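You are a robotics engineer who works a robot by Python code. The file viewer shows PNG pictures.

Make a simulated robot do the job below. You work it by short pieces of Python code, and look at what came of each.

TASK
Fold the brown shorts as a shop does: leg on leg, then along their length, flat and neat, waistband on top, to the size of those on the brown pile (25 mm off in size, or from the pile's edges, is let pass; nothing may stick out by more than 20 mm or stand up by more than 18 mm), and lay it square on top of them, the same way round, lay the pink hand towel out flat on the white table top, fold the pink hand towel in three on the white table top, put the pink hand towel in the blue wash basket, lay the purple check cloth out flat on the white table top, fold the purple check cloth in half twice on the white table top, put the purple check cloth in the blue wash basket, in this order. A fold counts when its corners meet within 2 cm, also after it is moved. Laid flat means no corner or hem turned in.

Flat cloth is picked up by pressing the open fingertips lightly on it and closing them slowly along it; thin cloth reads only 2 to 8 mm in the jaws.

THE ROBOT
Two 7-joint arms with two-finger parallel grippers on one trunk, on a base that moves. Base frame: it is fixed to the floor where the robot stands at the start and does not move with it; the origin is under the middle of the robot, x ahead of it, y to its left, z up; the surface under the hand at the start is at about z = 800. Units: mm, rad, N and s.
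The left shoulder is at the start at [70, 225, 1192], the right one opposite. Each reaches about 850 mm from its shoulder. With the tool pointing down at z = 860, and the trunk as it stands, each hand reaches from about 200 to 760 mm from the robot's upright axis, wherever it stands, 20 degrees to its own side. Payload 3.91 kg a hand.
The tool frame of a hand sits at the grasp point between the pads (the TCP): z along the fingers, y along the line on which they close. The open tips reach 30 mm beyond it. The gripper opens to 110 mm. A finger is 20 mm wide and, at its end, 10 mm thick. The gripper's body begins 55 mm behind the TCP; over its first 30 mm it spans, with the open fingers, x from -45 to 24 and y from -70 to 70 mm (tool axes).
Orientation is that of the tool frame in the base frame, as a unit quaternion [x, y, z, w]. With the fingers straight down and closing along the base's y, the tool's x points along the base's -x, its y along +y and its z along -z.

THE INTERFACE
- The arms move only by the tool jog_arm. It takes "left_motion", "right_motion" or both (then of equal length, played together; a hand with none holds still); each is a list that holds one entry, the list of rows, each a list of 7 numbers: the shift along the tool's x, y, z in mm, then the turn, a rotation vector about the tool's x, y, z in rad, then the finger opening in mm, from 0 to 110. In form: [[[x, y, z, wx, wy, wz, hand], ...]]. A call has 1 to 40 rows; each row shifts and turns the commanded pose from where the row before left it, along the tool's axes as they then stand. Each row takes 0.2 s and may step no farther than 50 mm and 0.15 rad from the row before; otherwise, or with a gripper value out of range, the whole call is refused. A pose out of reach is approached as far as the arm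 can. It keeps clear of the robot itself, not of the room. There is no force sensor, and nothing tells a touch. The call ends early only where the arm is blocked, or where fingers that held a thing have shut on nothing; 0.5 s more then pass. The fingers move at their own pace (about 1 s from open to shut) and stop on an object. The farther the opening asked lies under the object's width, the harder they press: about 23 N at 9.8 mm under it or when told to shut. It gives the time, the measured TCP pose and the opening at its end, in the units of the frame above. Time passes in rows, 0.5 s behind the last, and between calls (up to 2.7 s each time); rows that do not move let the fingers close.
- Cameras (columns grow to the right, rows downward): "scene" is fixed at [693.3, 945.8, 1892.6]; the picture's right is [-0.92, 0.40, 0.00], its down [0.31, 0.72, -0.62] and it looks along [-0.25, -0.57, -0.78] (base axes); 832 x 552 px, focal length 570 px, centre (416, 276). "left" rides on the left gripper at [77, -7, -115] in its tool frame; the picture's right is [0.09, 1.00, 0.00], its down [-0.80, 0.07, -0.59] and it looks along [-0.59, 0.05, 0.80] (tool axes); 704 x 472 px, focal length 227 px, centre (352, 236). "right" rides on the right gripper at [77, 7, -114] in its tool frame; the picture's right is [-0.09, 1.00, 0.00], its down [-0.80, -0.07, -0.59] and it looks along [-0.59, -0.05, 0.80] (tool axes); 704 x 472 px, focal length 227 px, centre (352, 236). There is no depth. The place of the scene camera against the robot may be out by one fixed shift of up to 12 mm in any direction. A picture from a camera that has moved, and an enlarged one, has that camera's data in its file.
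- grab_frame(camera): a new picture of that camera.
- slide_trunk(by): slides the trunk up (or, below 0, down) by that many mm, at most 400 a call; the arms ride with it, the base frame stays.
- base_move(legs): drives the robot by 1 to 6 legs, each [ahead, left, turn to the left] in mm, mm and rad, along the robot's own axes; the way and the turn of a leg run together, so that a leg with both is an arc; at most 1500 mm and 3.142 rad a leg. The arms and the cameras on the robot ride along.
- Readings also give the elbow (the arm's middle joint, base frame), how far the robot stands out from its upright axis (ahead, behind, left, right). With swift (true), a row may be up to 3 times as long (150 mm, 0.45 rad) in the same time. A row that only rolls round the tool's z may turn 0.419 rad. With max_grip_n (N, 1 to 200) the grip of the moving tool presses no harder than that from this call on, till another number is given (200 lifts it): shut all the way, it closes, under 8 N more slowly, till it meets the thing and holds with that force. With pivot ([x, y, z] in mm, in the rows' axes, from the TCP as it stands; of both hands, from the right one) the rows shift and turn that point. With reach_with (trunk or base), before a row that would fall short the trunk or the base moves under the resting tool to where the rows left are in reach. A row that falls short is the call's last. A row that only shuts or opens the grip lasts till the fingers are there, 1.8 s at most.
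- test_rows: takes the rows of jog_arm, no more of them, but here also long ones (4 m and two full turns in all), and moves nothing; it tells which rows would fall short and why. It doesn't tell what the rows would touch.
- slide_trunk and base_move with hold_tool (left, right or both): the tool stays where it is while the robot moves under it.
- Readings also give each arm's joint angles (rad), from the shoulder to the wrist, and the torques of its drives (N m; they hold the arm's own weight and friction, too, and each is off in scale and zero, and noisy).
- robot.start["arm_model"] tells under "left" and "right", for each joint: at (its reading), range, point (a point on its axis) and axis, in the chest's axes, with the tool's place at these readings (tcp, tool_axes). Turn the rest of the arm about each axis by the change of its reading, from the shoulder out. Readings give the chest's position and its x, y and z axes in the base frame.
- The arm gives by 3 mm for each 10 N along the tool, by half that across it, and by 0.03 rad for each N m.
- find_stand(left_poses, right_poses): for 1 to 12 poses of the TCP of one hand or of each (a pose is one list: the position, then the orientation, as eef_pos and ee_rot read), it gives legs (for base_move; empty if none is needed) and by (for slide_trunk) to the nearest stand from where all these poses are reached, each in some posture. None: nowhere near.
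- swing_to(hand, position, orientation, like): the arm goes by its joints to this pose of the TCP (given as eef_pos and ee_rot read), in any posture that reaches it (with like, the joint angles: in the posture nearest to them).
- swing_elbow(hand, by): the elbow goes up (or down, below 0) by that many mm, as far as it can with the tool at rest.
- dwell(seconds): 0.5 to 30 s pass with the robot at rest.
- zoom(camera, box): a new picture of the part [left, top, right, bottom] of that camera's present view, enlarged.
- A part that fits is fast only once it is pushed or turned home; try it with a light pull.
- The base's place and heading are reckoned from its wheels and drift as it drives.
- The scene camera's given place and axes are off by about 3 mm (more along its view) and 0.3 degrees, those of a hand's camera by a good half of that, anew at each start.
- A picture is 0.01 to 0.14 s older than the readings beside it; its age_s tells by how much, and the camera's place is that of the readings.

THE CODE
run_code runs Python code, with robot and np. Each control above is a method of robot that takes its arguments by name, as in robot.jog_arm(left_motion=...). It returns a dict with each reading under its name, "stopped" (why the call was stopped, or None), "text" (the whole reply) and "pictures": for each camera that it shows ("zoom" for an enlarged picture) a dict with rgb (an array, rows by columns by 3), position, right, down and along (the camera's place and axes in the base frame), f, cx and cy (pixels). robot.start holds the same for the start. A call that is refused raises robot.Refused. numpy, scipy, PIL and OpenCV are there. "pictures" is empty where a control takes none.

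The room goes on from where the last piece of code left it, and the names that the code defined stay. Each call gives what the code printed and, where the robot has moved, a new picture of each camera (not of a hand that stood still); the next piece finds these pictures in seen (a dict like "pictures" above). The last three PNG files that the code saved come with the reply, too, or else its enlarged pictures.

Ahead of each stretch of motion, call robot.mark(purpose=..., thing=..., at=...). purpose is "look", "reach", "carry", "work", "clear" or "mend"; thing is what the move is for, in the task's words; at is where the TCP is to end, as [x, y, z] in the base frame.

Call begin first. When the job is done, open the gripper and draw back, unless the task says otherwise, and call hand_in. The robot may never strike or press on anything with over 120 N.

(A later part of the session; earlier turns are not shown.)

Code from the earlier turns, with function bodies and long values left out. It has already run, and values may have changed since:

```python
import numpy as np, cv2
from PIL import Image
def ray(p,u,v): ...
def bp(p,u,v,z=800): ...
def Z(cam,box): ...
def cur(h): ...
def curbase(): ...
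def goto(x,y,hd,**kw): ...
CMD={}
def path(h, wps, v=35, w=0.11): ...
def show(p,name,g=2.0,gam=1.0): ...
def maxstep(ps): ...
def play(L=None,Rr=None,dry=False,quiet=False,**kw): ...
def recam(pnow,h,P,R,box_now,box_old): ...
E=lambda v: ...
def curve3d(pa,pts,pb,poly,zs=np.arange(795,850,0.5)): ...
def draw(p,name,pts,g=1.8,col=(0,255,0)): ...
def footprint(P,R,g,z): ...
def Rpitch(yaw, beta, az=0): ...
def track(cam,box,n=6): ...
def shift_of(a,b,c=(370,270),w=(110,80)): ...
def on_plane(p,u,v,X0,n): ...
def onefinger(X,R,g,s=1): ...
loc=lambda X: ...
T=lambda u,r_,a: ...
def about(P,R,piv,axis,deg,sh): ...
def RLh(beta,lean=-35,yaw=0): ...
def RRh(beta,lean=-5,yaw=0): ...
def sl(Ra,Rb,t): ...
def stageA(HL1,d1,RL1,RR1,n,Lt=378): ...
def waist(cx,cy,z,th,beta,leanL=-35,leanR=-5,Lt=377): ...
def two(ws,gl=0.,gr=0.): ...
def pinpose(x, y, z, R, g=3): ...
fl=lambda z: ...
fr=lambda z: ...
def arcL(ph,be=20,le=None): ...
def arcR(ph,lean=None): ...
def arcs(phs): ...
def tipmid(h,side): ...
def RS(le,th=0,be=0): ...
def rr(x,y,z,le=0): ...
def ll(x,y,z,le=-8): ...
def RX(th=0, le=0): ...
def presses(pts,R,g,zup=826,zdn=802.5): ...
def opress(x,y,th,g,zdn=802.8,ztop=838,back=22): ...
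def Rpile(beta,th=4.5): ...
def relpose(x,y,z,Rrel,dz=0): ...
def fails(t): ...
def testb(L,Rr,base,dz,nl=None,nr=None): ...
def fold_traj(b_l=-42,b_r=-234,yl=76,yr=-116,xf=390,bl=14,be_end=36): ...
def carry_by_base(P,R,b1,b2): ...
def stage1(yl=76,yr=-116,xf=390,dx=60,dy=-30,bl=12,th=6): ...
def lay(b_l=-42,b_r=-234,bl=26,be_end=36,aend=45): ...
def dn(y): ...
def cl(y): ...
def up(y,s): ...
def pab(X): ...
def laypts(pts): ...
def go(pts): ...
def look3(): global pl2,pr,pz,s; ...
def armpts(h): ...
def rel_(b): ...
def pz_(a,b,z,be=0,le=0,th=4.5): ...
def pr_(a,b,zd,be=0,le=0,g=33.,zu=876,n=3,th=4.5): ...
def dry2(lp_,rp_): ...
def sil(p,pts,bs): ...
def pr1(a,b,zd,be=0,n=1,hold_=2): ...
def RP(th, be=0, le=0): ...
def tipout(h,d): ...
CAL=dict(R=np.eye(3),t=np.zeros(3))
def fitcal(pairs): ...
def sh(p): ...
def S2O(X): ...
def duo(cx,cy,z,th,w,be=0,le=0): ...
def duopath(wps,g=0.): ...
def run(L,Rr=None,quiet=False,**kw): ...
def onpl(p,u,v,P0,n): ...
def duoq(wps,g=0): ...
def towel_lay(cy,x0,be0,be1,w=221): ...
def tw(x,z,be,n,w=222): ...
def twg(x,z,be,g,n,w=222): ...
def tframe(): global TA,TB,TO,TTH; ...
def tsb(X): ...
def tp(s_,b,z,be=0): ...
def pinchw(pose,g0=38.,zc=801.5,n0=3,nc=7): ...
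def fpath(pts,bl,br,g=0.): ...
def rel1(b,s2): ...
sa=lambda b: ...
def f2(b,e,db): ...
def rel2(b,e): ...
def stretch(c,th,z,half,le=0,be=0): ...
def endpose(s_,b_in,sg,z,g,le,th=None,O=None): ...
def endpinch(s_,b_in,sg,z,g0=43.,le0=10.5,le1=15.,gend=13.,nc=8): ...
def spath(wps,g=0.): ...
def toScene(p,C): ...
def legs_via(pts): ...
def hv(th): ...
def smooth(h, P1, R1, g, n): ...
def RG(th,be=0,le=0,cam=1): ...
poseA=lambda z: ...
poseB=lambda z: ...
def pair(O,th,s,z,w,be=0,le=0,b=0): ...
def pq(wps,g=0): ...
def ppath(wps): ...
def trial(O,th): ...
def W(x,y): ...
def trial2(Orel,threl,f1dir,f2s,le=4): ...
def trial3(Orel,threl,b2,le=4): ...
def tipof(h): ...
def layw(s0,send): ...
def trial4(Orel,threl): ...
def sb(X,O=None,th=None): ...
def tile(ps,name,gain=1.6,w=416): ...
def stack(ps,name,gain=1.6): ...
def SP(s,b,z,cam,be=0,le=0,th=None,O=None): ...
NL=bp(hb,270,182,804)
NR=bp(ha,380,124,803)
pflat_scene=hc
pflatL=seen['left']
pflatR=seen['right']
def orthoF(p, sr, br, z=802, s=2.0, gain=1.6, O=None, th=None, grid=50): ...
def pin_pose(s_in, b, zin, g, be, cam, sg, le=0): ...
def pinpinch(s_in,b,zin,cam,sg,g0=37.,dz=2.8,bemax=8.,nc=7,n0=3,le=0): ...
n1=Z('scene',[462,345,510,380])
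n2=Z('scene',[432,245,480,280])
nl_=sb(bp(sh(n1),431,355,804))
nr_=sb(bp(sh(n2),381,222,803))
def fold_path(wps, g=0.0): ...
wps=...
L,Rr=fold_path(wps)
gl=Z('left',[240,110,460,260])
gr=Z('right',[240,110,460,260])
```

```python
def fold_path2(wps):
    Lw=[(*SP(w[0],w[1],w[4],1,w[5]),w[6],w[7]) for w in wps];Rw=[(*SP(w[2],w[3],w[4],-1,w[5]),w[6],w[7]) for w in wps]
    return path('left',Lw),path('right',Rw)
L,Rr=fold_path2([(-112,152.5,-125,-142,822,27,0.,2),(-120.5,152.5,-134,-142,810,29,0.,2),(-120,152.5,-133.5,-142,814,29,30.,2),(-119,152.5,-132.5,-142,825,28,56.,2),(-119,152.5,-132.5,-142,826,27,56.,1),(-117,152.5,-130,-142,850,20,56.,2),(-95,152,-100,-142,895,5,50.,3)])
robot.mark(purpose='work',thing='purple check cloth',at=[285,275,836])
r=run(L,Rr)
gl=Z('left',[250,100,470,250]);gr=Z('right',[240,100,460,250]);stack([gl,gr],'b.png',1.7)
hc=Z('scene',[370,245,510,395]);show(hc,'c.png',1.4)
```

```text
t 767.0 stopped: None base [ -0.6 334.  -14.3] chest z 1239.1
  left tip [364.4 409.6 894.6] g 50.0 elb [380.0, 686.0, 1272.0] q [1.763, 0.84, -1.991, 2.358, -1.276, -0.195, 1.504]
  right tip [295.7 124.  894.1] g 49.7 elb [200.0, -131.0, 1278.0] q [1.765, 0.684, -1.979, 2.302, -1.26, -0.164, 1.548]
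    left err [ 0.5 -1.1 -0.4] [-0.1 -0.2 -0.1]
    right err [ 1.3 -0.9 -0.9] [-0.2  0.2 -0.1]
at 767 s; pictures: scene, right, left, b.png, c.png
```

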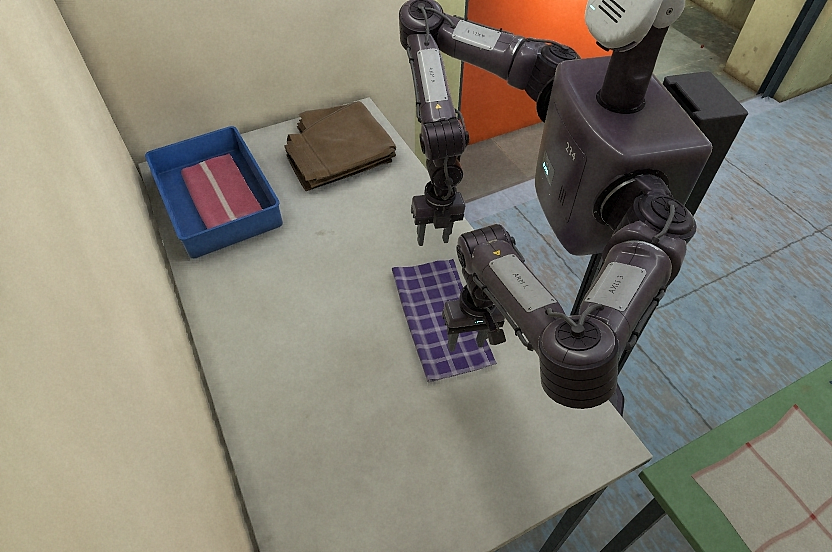

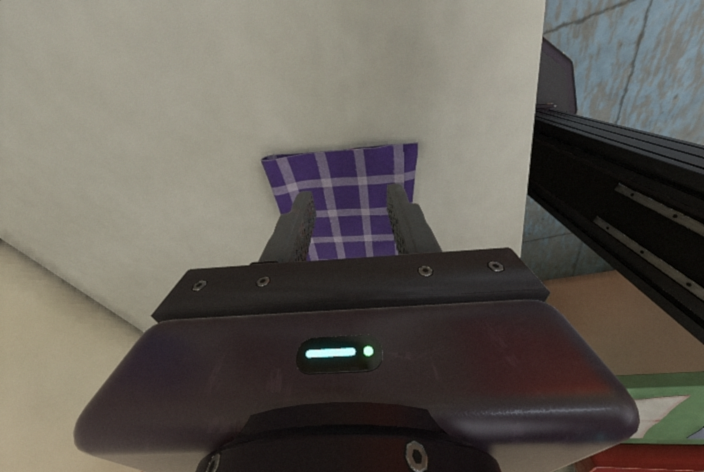

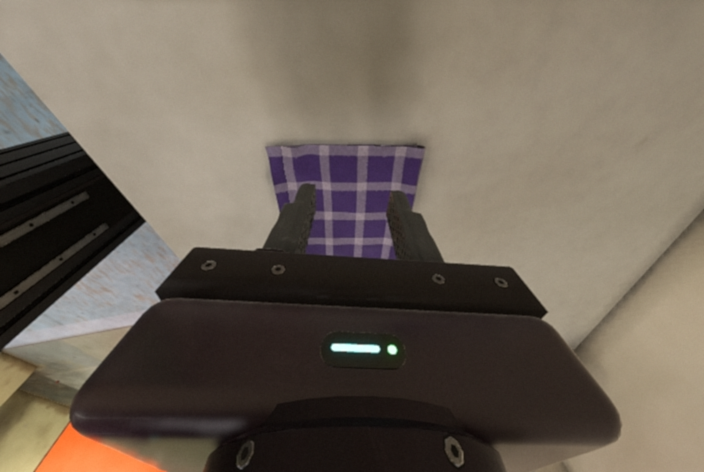

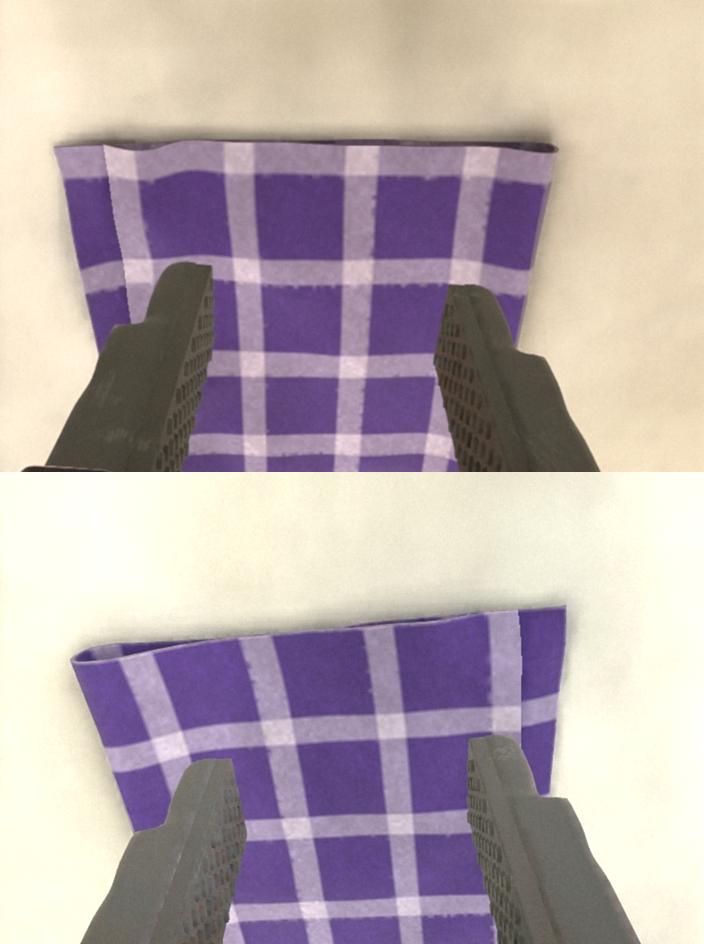

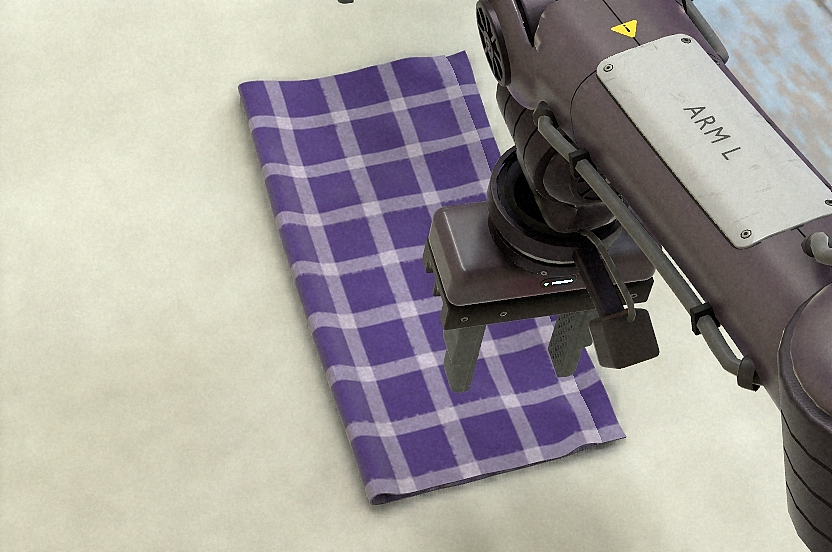

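```python
print('L lower',sb(bp(gl,53,146,804)),'top',sb(bp(gl,103,146,806)),'crease',sb(bp(gl,558,149,806)))
print('R lower',sb(bp(gr,566,133,803)),'top',sb(bp(gr,519,139,805)),'crease',sb(bp(gr,72,187,806)))
hs=sh(hc)
print('scene L',sb(bp(hs,626,437,804)),sb(bp(hs,601,441,806)),'R',sb(bp(hs,464,51,803)),sb(bp(hs,446,56,805)))
ims=[orthoF(q,(-200,40),(-180,190),z=804,s=2.2) for q in (hs,seen['left'],seen['right'])]
Image.fromarray(np.vstack(ims)).save('a.png')
gl2=Z('left',[255,130,335,185]);gr2=Z('right',[360,125,440,180]);stack([gl2,gr2],'b.png',1.8)
hz=Z('scene',[420,345,505,390]);show(hz,'c.png',1.6)
```

```text
L lower [-173.06  159.99] top [-157.64  161.49] crease [-12.95 169.45]
R lower [-155.56 -156.85] top [-141.18 -156.59] crease [   6.32 -151.5 ]
scene L [-172.71  155.19] [-156.93  155.72] R [-154.32 -156.39] [-140.72 -153.02]
at 767 s; pictures: a.png, b.png, c.png
```

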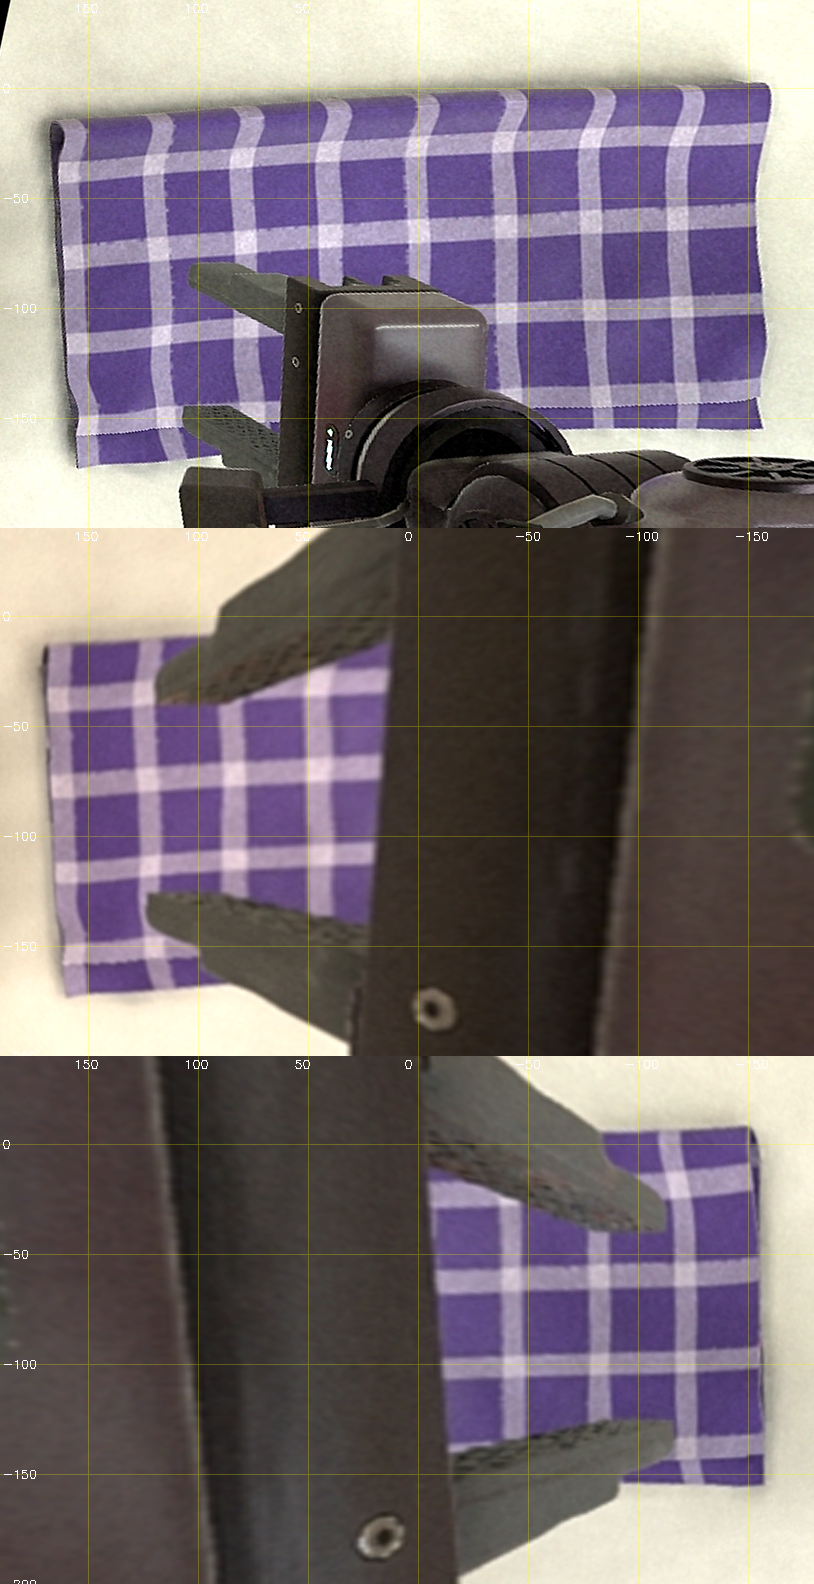

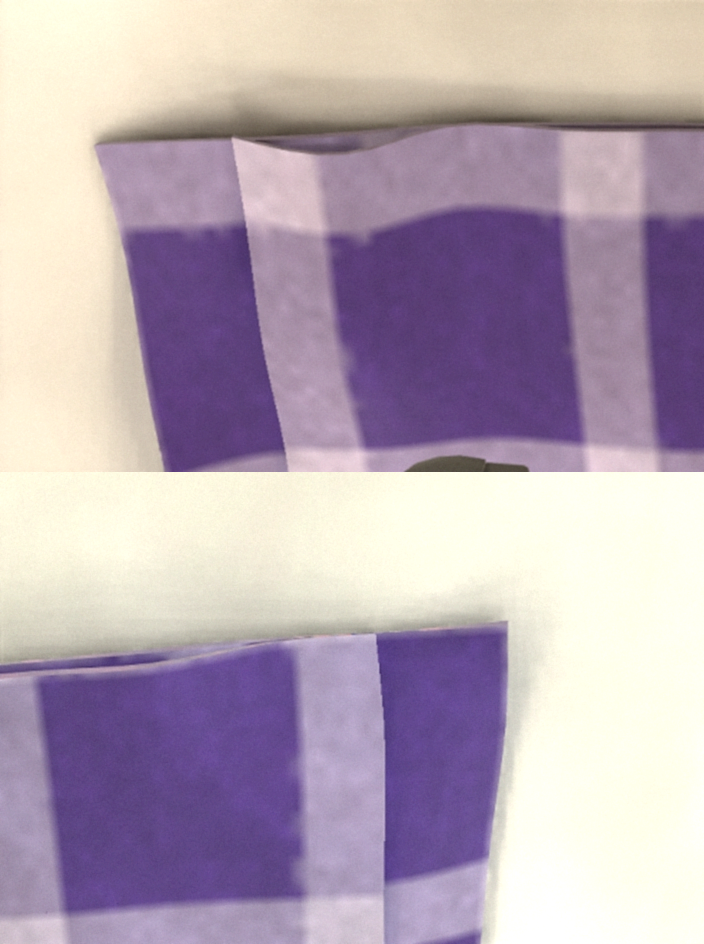

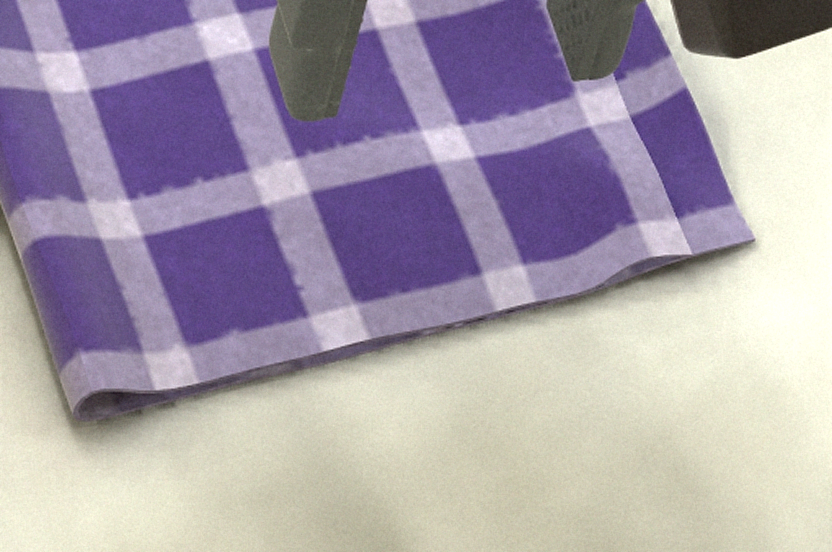

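```python
z1=Z('scene',[425,250,490,315]);show(z1,'c.png',1.6)
z2=Z('left',[240,130,340,265]);z3=Z('right',[370,125,470,265])
Image.fromarray(np.hstack([np.clip(z2['rgb']*1.8,0,255).astype(np.uint8),np.clip(z3['rgb']*1.6,0,255).astype(np.uint8)])).save('b.png')
im=orthoF(sh(pflat_scene),(-190,-80),(-180,180),s=3,gain=1.8);im2=orthoF(pflatL,(-190,-80),(-180,180),s=3,gain=1.8);im3=orthoF(pflatR,(-190,-80),(-180,180),s=3,gain=1.8)
Image.fromarray(np.vstack([im,im2,im3])).save('a.png')
```

```text
at 767 s; pictures: c.png, b.png, a.png
```

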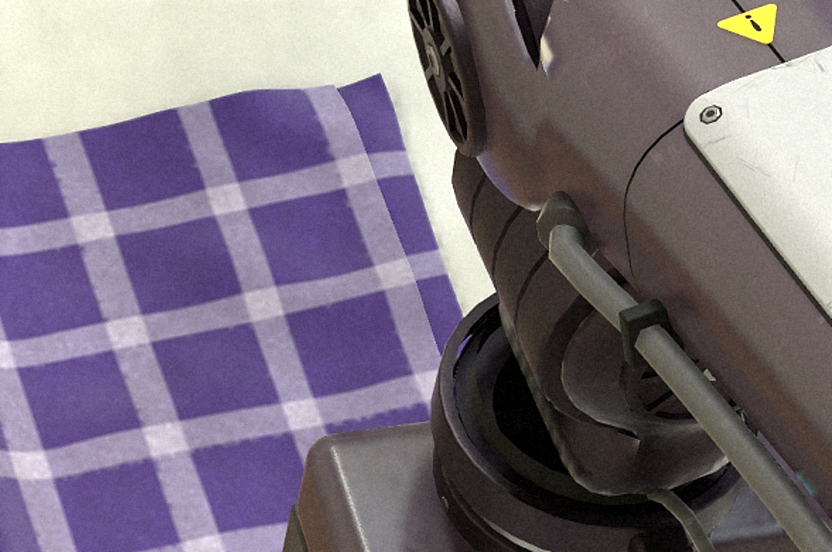

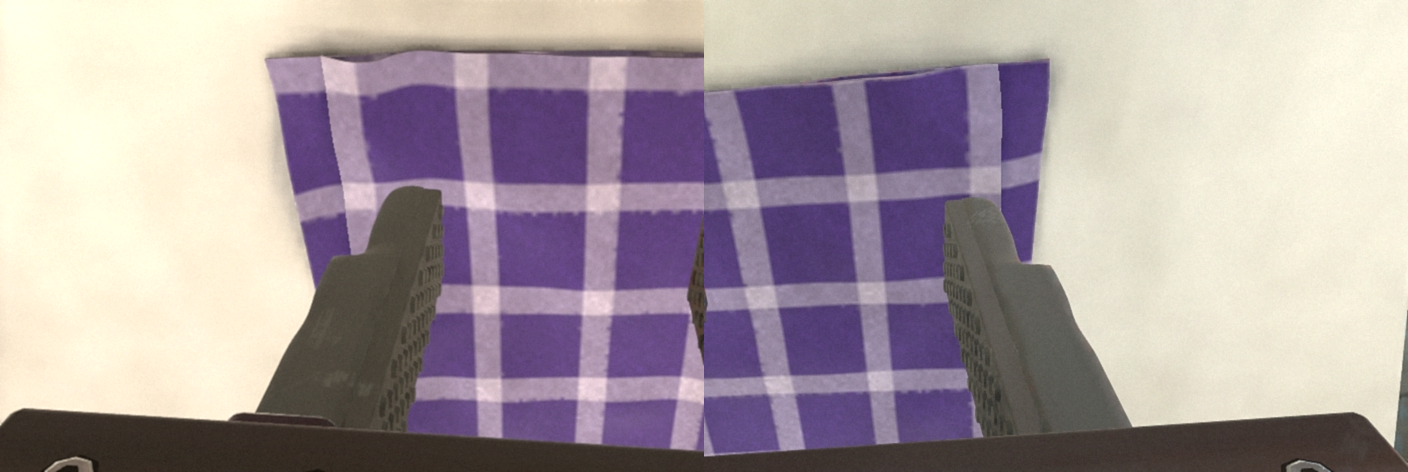

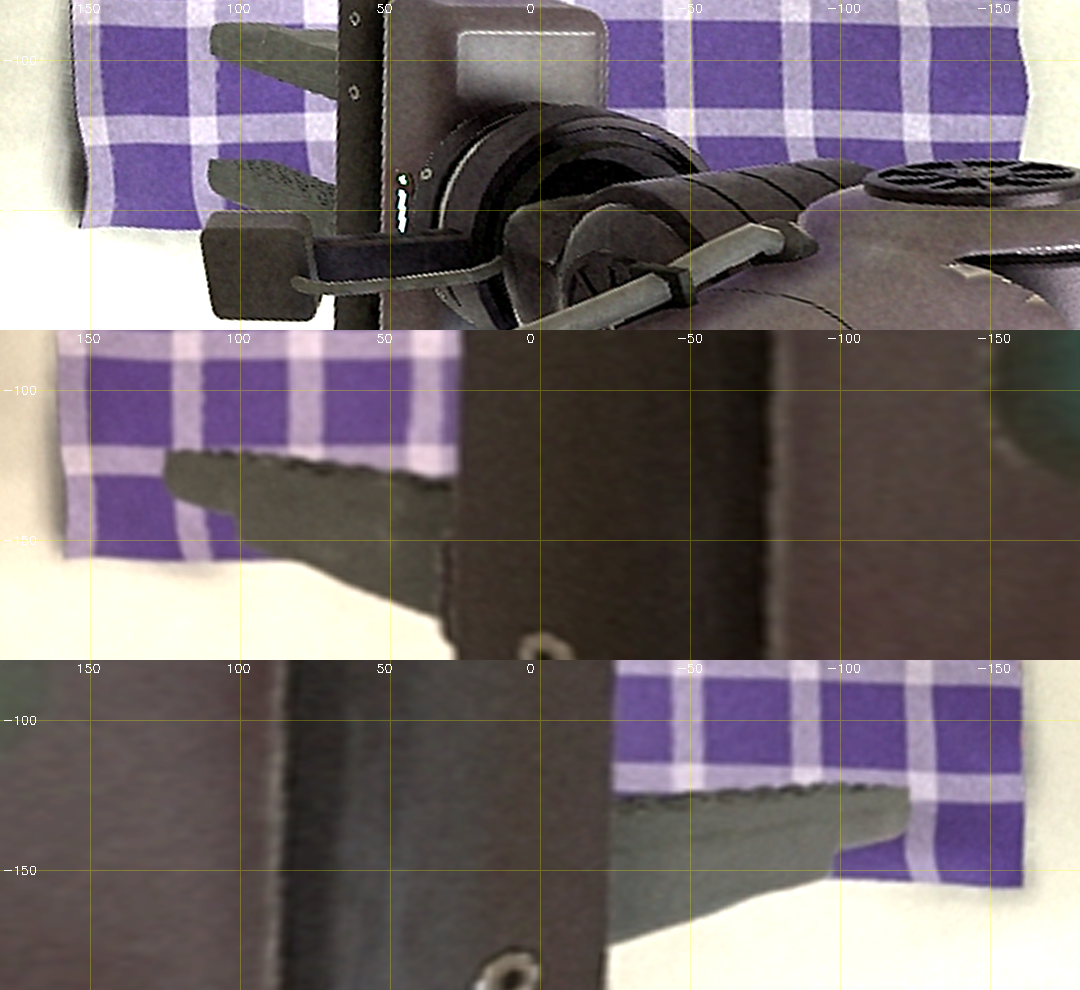

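```python
LL=bp(gl,53,146,804)[:2];LR=bp(gr,566,133,803)[:2];CL=bp(gl,558,149,809)[:2];CR=bp(gr,72,187,809)[:2]
e_=LL-LR;PTH=float(np.rad2deg(np.arctan2(e_[1],e_[0]))-90);PO=(LL+LR)/2
print(PTH,PO,[sb(x).round(1) for x in (LL,LR,CL,CR)])
# near finger's inner face at s_in (sg=+1: the other finger on the far side)
L=path('left',[(*pin_pose(2,146,816,26,2.8,1,1),26.,5)]);Rr=path('right',[(*pin_pose(2,-146,816,26,2.8,-1,1),26.,5)])
robot.mark(purpose='mend',thing='purple check cloth',at=[277,277,834])
r=run(L,Rr)
gl=Z('left',[290,150,410,235]);gr=Z('right',[290,150,410,235]);stack([gl,gr],'b.png',1.9)
Image.fromarray(np.hstack([orthoF(gl,(-15,60),(110,175),z=803,s=6,grid=10),orthoF(gr,(-15,60),(-175,-110),z=803,s=6,grid=10)])).save('a.png')
print(sb(tipof('left')),sb(tipof('right')))
```

```text
-9.466852253058235 [263.21 279.13] [array([ -0. , 158.7]), array([  -0. , -158.7]), array([159.1, 160.1]), array([ 160.3, -163. ])]
t 768.8 stopped: None base [ -0.6 334.  -14.3] chest z 1239.8
  left tip [302.3 419.2 816. ] g 25.6 elb [390.0, 669.0, 1218.0] q [1.52, 0.773, -2.115, 2.342, -1.155, -0.475, 1.578]
  right tip [254.4 132.4 816. ] g 25.6 elb [210.0, -126.0, 1230.0] q [1.573, 0.649, -2.122, 2.257, -1.117, -0.391, 1.445]
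    left err [ 0.2 -1.4 -0.6] [-0.1 -0.1  0.1]
    right err [ 0.4 -0.3 -0.6] [ 0.1 -0.1 -0.2]
[ 15.53 144.6 ] [  15.46 -146.19]
at 769 s; pictures: scene, right, left, b.png, a.png
```

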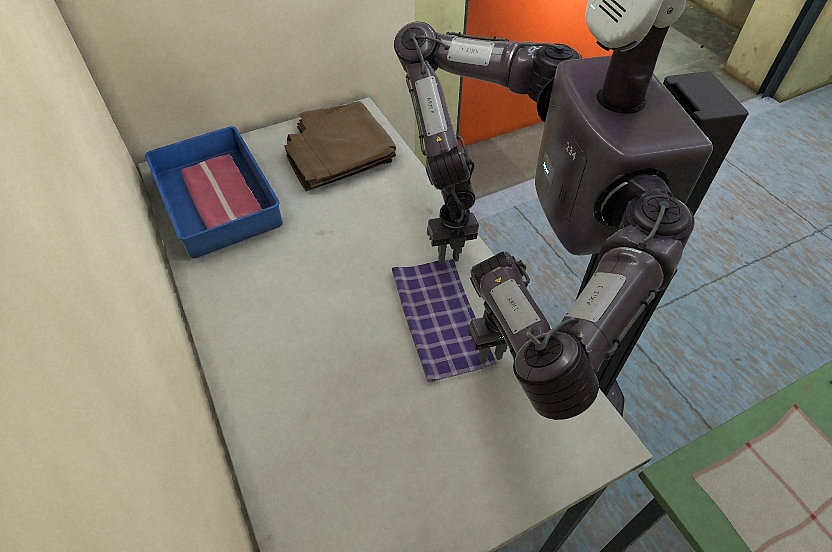

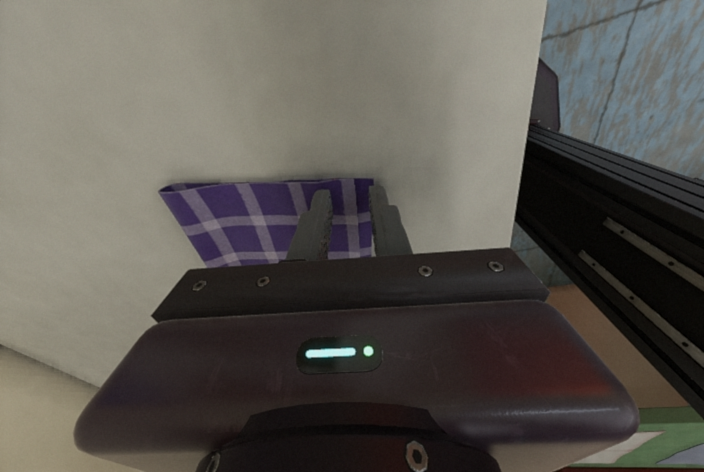

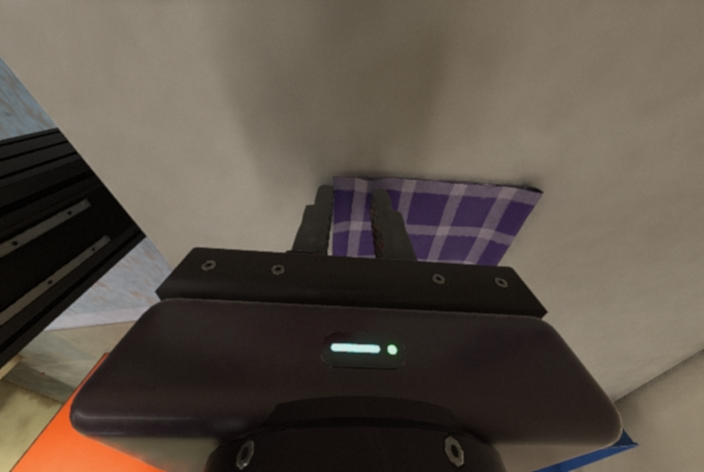

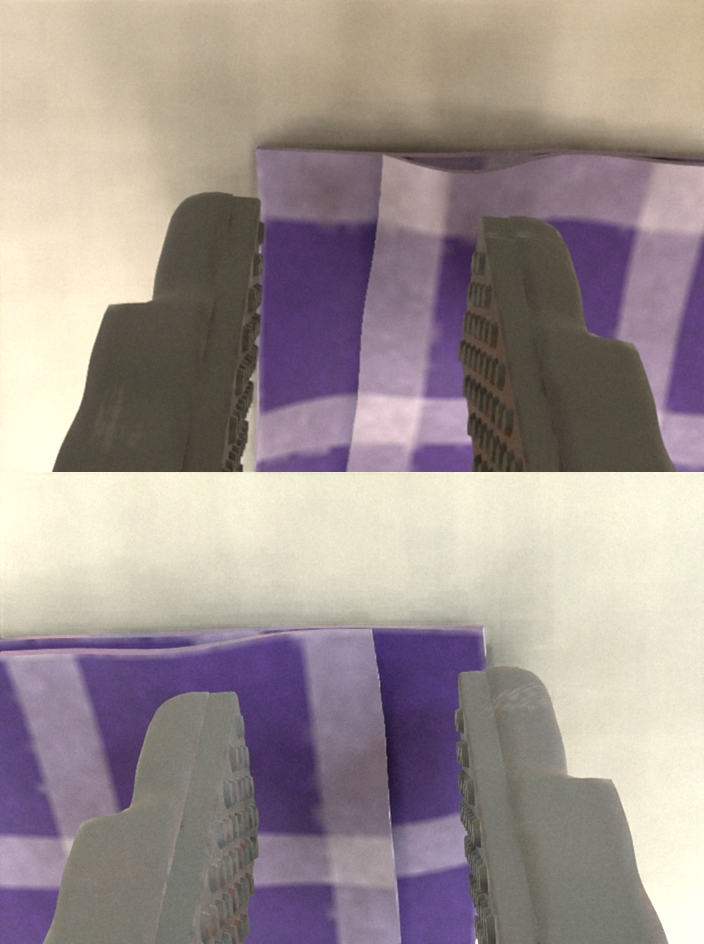

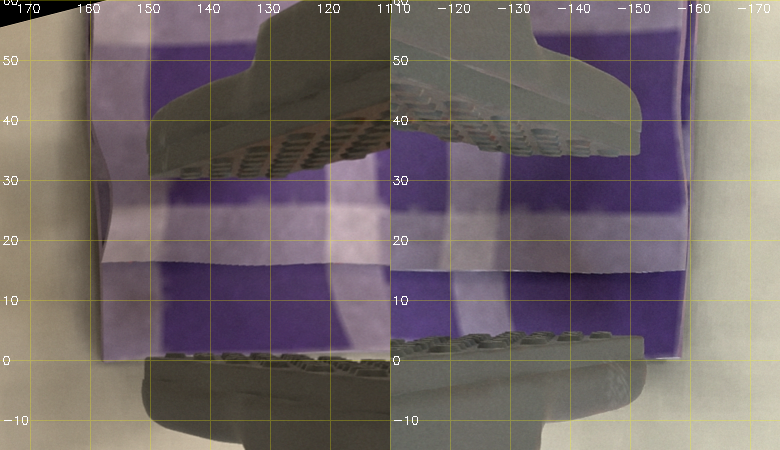

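```python
def slidew(s_in,b,cam,g0=26.,steps=4,zin=800.0,dz=1.4):
    bef=lambda g:np.rad2deg(np.arcsin(dz/(g+3)))
    w=[(*pin_pose(s_in,b,zin+4,g0,bef(g0),cam,1),g0,1),(*pin_pose(s_in,b,zin,g0,bef(g0),cam,1),g0,2),(*pin_pose(s_in,b,zin,g0,bef(g0),cam,1),g0-3.1,1)]
    for i in range(1,steps+1):
        g=g0-3.1*i;w.append((*pin_pose(s_in,b,zin,g,bef(g),cam,1),g0-3.1*min(steps,i+1),1))
    w.append((*w[-1][:3],1))
    return w
r=run(path('left',slidew(4.7,147.5,1)),path('right',slidew(2.1,-146,-1)))
gl=Z('left',[290,150,410,235]);gr=Z('right',[290,150,410,235]);stack([gl,gr],'b.png',1.9)
print(sb(tipof('left')),sb(tipof('right')))
```

```text
t 771.4 stopped: None base [ -0.6 334.  -14.3] chest z 1239.8
  left tip [301.  420.5 802.3] g 13.3 elb [392.0, 666.0, 1211.0] q [1.494, 0.757, -2.161, 2.33, -1.107, -0.56, 1.566]
  right tip [250.2 133.8 802.2] g 13.3 elb [211.0, -124.0, 1218.0] q [1.527, 0.641, -2.147, 2.251, -1.087, -0.482, 1.436]
    left err [ 2.1 -2.2  1.7] [-0.2 -0.3  0.2]
    right err [2.2 0.1 1.6] [ 0.1 -0.  -0. ]
[ 14.07 145.65] [  11.09 -145.47]
at 771 s; pictures: scene, right, left, b.png
```

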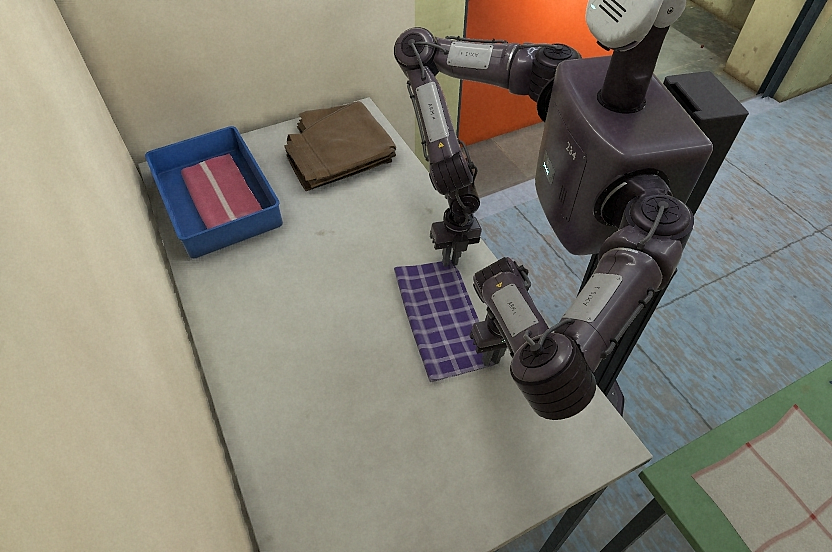

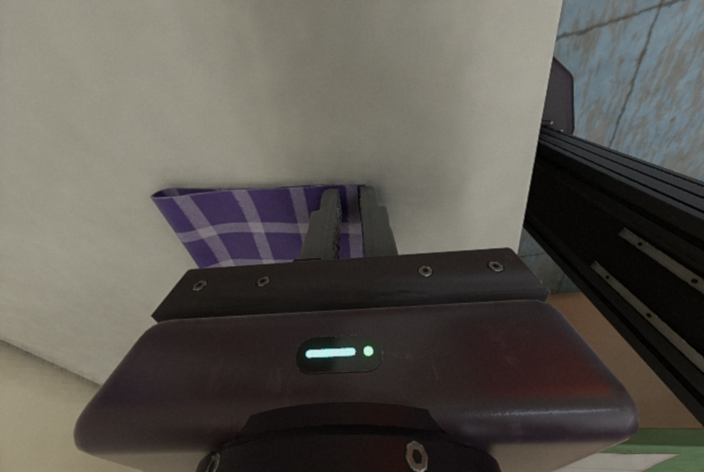

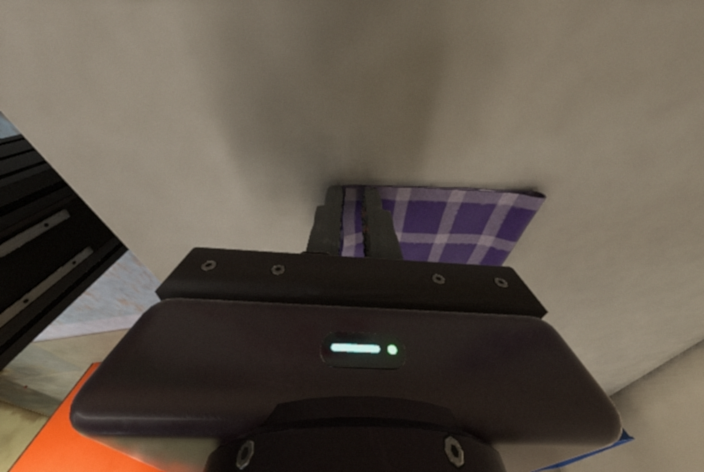

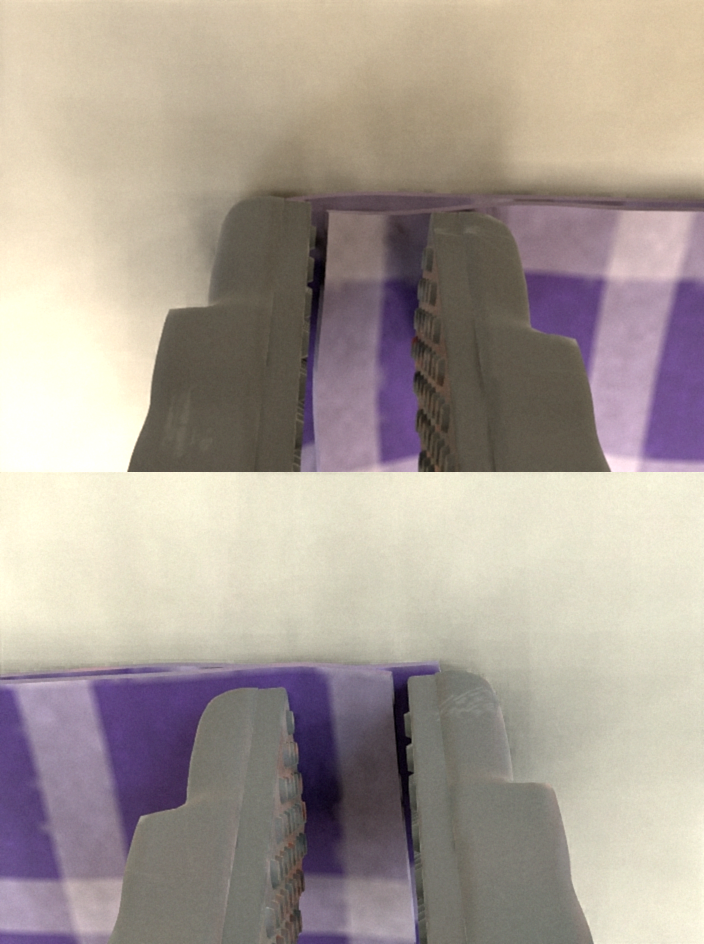

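```python
L=path('left',[(*pin_pose(5,147.5,815,13.6,4.8,1,1),13.6,2),(*SP(40,140,885,1,0),38.,4)])
Rr=path('right',[(*pin_pose(2.5,-146,815,13.6,4.8,-1,1),13.6,2),(*SP(40,-130,885,-1,0),38.,4)])
robot.mark(purpose='clear',thing='purple check cloth',at=[303,277,915])
r=run(L,Rr)
gl=Z('left',[280,110,500,240]);gr=Z('right',[205,100,425,230]);stack([gl,gr],'b.png',1.7)
hc=Z('scene',[370,245,510,395]);show(hc,'c.png',1.4)
```

```text
t 773.2 stopped: None base [ -0.6 334.  -14.3] chest z 1237.7
  left tip [326.4 408.8 885. ] g 37.4 elb [387.0, 676.0, 1263.0] q [1.723, 0.801, -1.984, 2.389, -1.283, -0.15, 1.634]
  right tip [282.  144.1 884.2] g 37.8 elb [216.0, -118.0, 1271.0] q [1.731, 0.616, -1.97, 2.267, -1.253, -0.094, 1.525]
    left err [ 0.7 -1.7  0. ] [-0.2  0.   0.1]
    right err [ 0.7 -0.1 -0.8] [-0.2  0.  -0.2]
at 773 s; pictures: scene, right, left, b.png, c.png
```

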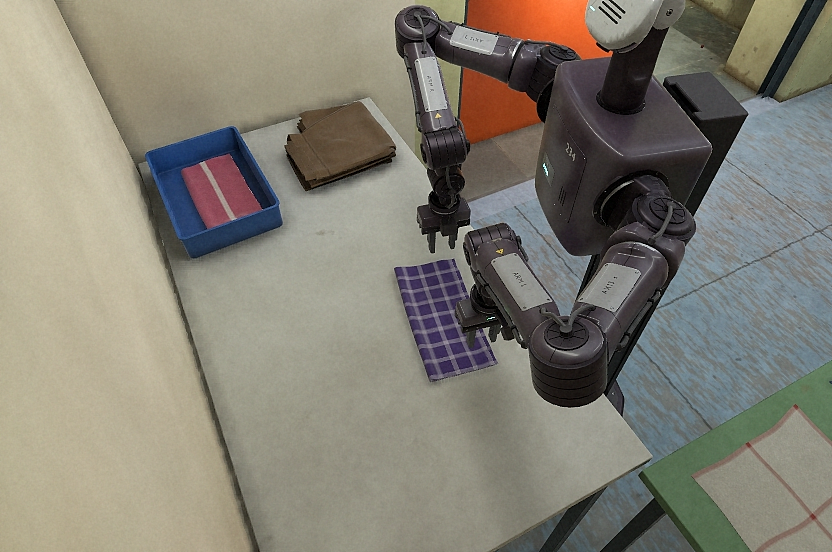

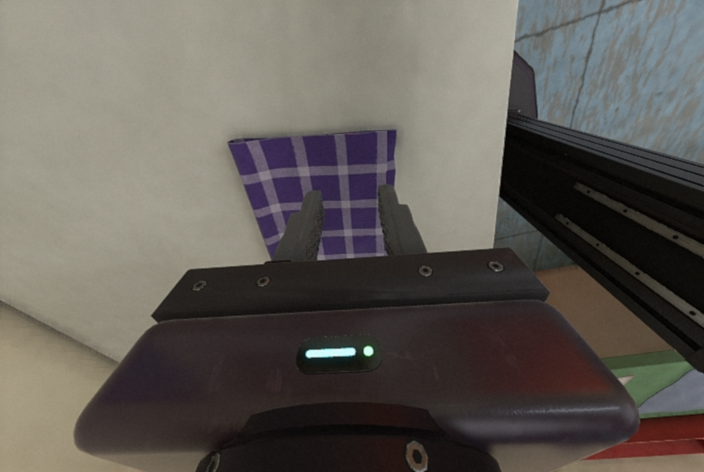

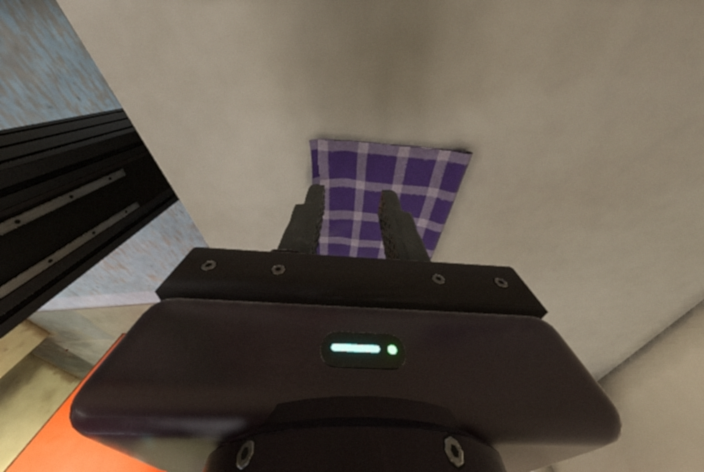

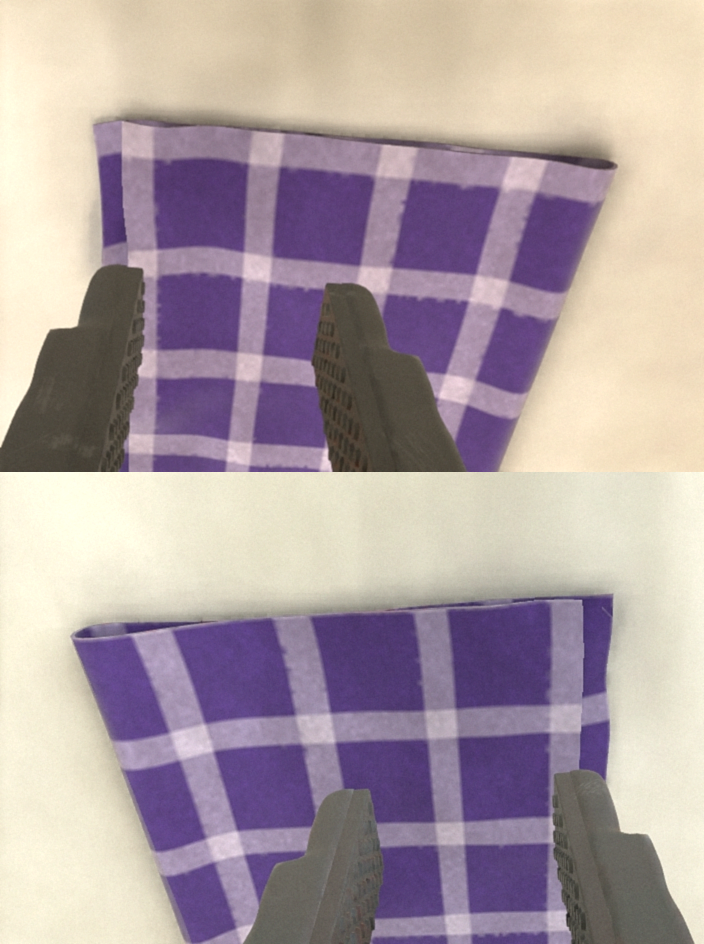

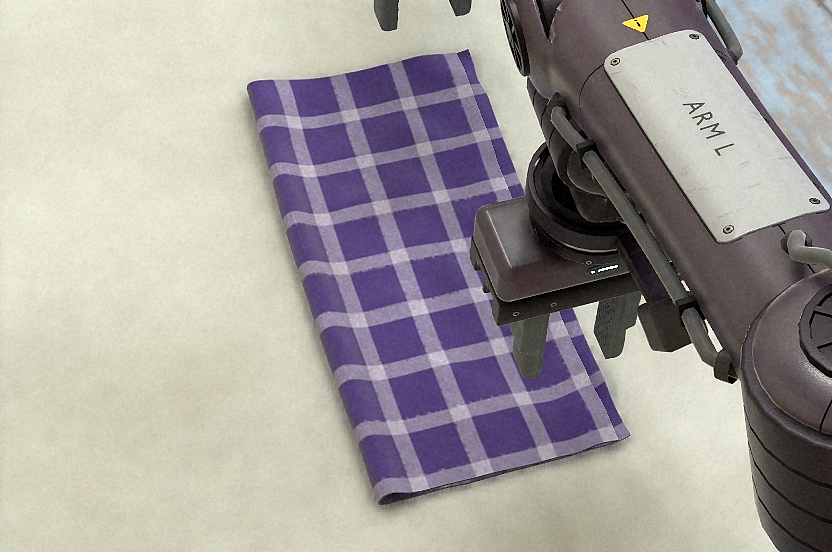

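```python
K={'LL':bp(gl,93,123,803),'TL':bp(gl,122,122,805),'CL':bp(gl,616,165,807),'LR':bp(gr,613,122,803),'TR':bp(gr,582,129,804),'CR':bp(gr,73,163,807)}
for k,v in K.items(): print(k,sb(v).round(1),v.round(1))
half_scene=hc
O2=(K['LL']+K['CL']+K['LR']+K['CR'])[:2]/4;t2=PTH+90;print(O2,t2)
def trialS2(b,le=3):
    f2=[(O2,t2,100,880,150,0,le),(O2,t2,150,802,130,-4,le),(O2,t2,0,930,130,0,le),(O2,t2,-130,815,130,28,le),(O2,t2,-130,880,130,10,le),(O2,t2,-150,802,130,6,le),(O2,t2,-100,1000,130,15,le)]
    Lq,Rq=pq(f2)
    nl=[(*relpose(420,140,900,RG(0)),40,None)];nr=[(*relpose(420,-140,900,RG(0,0,0,-1)),40,None)]
    return testb(Lq,Rq,b,0,nl,nr)
for b in [(20,-70,45),(20,-40,50),(0,-60,50),(20,-70,55),(20,-20,40)]: print(b,trialS2(b))
```

```text
LL [ -2.9 157.8] [286.3 435.3 803. ]
TL [  5.9 159.4] [295.2 435.4 805. ]
CL [154.3 161. ] [441.9 412.5 807. ]
LR [  -1.9 -158.5] [235.3 123.1 803. ]
TR [   7.1 -157.7] [244.3 122.4 804. ]
CR [ 155.3 -162.5] [389.7  93.3 807. ]
[338.28 266.05] 80.53314774694176
(20, -70, 45) {'right': ('3', "meet the robot's body", '53.0')}
(20, -40, 50) {'left': ('5', "meet the robot's body", '23.0')}
(0, -60, 50) {'left': ('5', "meet the robot's body", '22.0'), 'right': ('3', 'joint 3 at its end (1 is at the shoulder)', '25.0')}
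(20, -70, 55) {'left': ('5', "meet the robot's body", '23.0'), 'right': ('3', 'joint 3 at its end (1 is at the shoulder)', '5.0')}
(20, -20, 40) {'left': ('5', "meet the robot's body", '22.0'), 'right': ('3', "meet the robot's body", '34.0')}
at 773 s; pictures: scene
```

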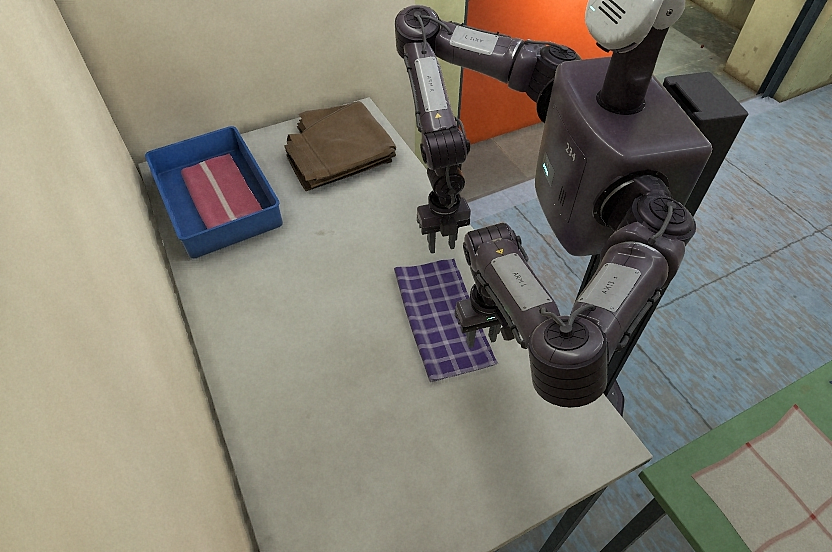

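```python
def trialS2(b,le=2,be=24):
    f2=[(O2,t2,100,880,150,0,le),(O2,t2,152,802,130,-4,le),(O2,t2,0,930,130,0,le),(O2,t2,-135,815,130,be,le),(O2,t2,-130,880,130,10,le),(O2,t2,-150,802,130,6,le),(O2,t2,-100,1000,130,15,le)]
    Lq,Rq=pq(f2)
    nl=[(*relpose(420,140,900,RG(0)),40,None)];nr=[(*relpose(420,-140,900,RG(0,0,0,-1)),40,None)]
    return testb(Lq,Rq,b,0,nl,nr)
for b in [(40,-80,55),(40,-80,62),(45,-100,60),(45,-90,68),(30,-70,58)]: print(b,trialS2(b))
```

```text
(40, -80, 55) {'right': ('3', 'joint 3 at its end (1 is at the shoulder)', '11.0')}
(40, -80, 62) {'left': ('5', "meet the robot's body", '12.0')}
(45, -100, 60) {'right': ('3', 'joint 3 at its end (1 is at the shoulder)', '6.0')}
(45, -90, 68) {'left': ('5', "meet the robot's body", '24.0')}
(30, -70, 58) {'left': ('5', "meet the robot's body", '10.0')}
at 773 s; pictures: scene
```

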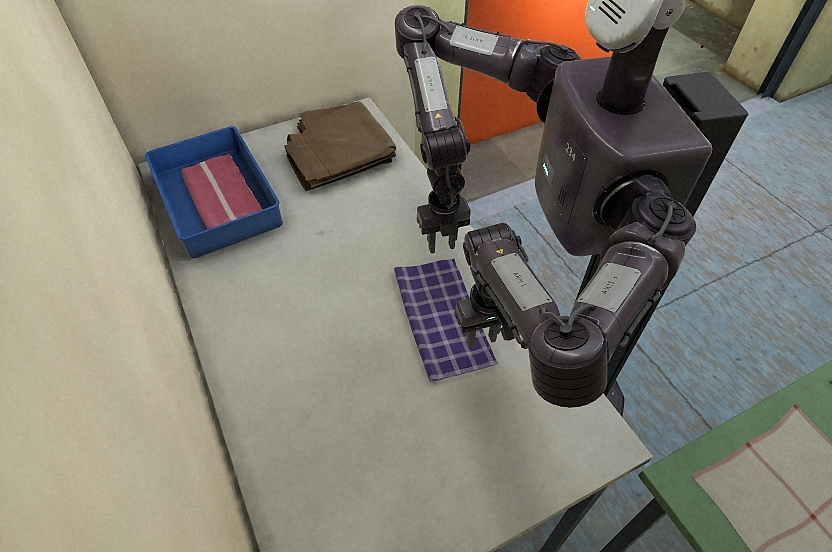

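```python
Kscene={k:CAL['R'].T@(v-CAL['t']) for k,v in K.items()}
robot.mark(purpose='reach',thing='purple check cloth',at=[304,130,915])
r=goto(42,-88,60);CMD.clear();cb=curbase()
hc=Z('scene',[370,245,510,395]);show(hc,'c.png',1.4)
```

```text
t 776.7 stopped: None base [ 46.6 -89.8  59.4] chest z 1237.7
  left tip [ 64.9 246.7 885.1] g 37.4 elb [-175.0, 379.0, 1263.0] q [1.723, 0.801, -1.984, 2.388, -1.283, -0.15, 1.632]
  right tip [307.1 129.8 884.4] g 37.8 elb [540.0, -6.0, 1271.0] q [1.731, 0.618, -1.97, 2.267, -1.253, -0.094, 1.524]
at 777 s; pictures: scene, right, left, c.png
```

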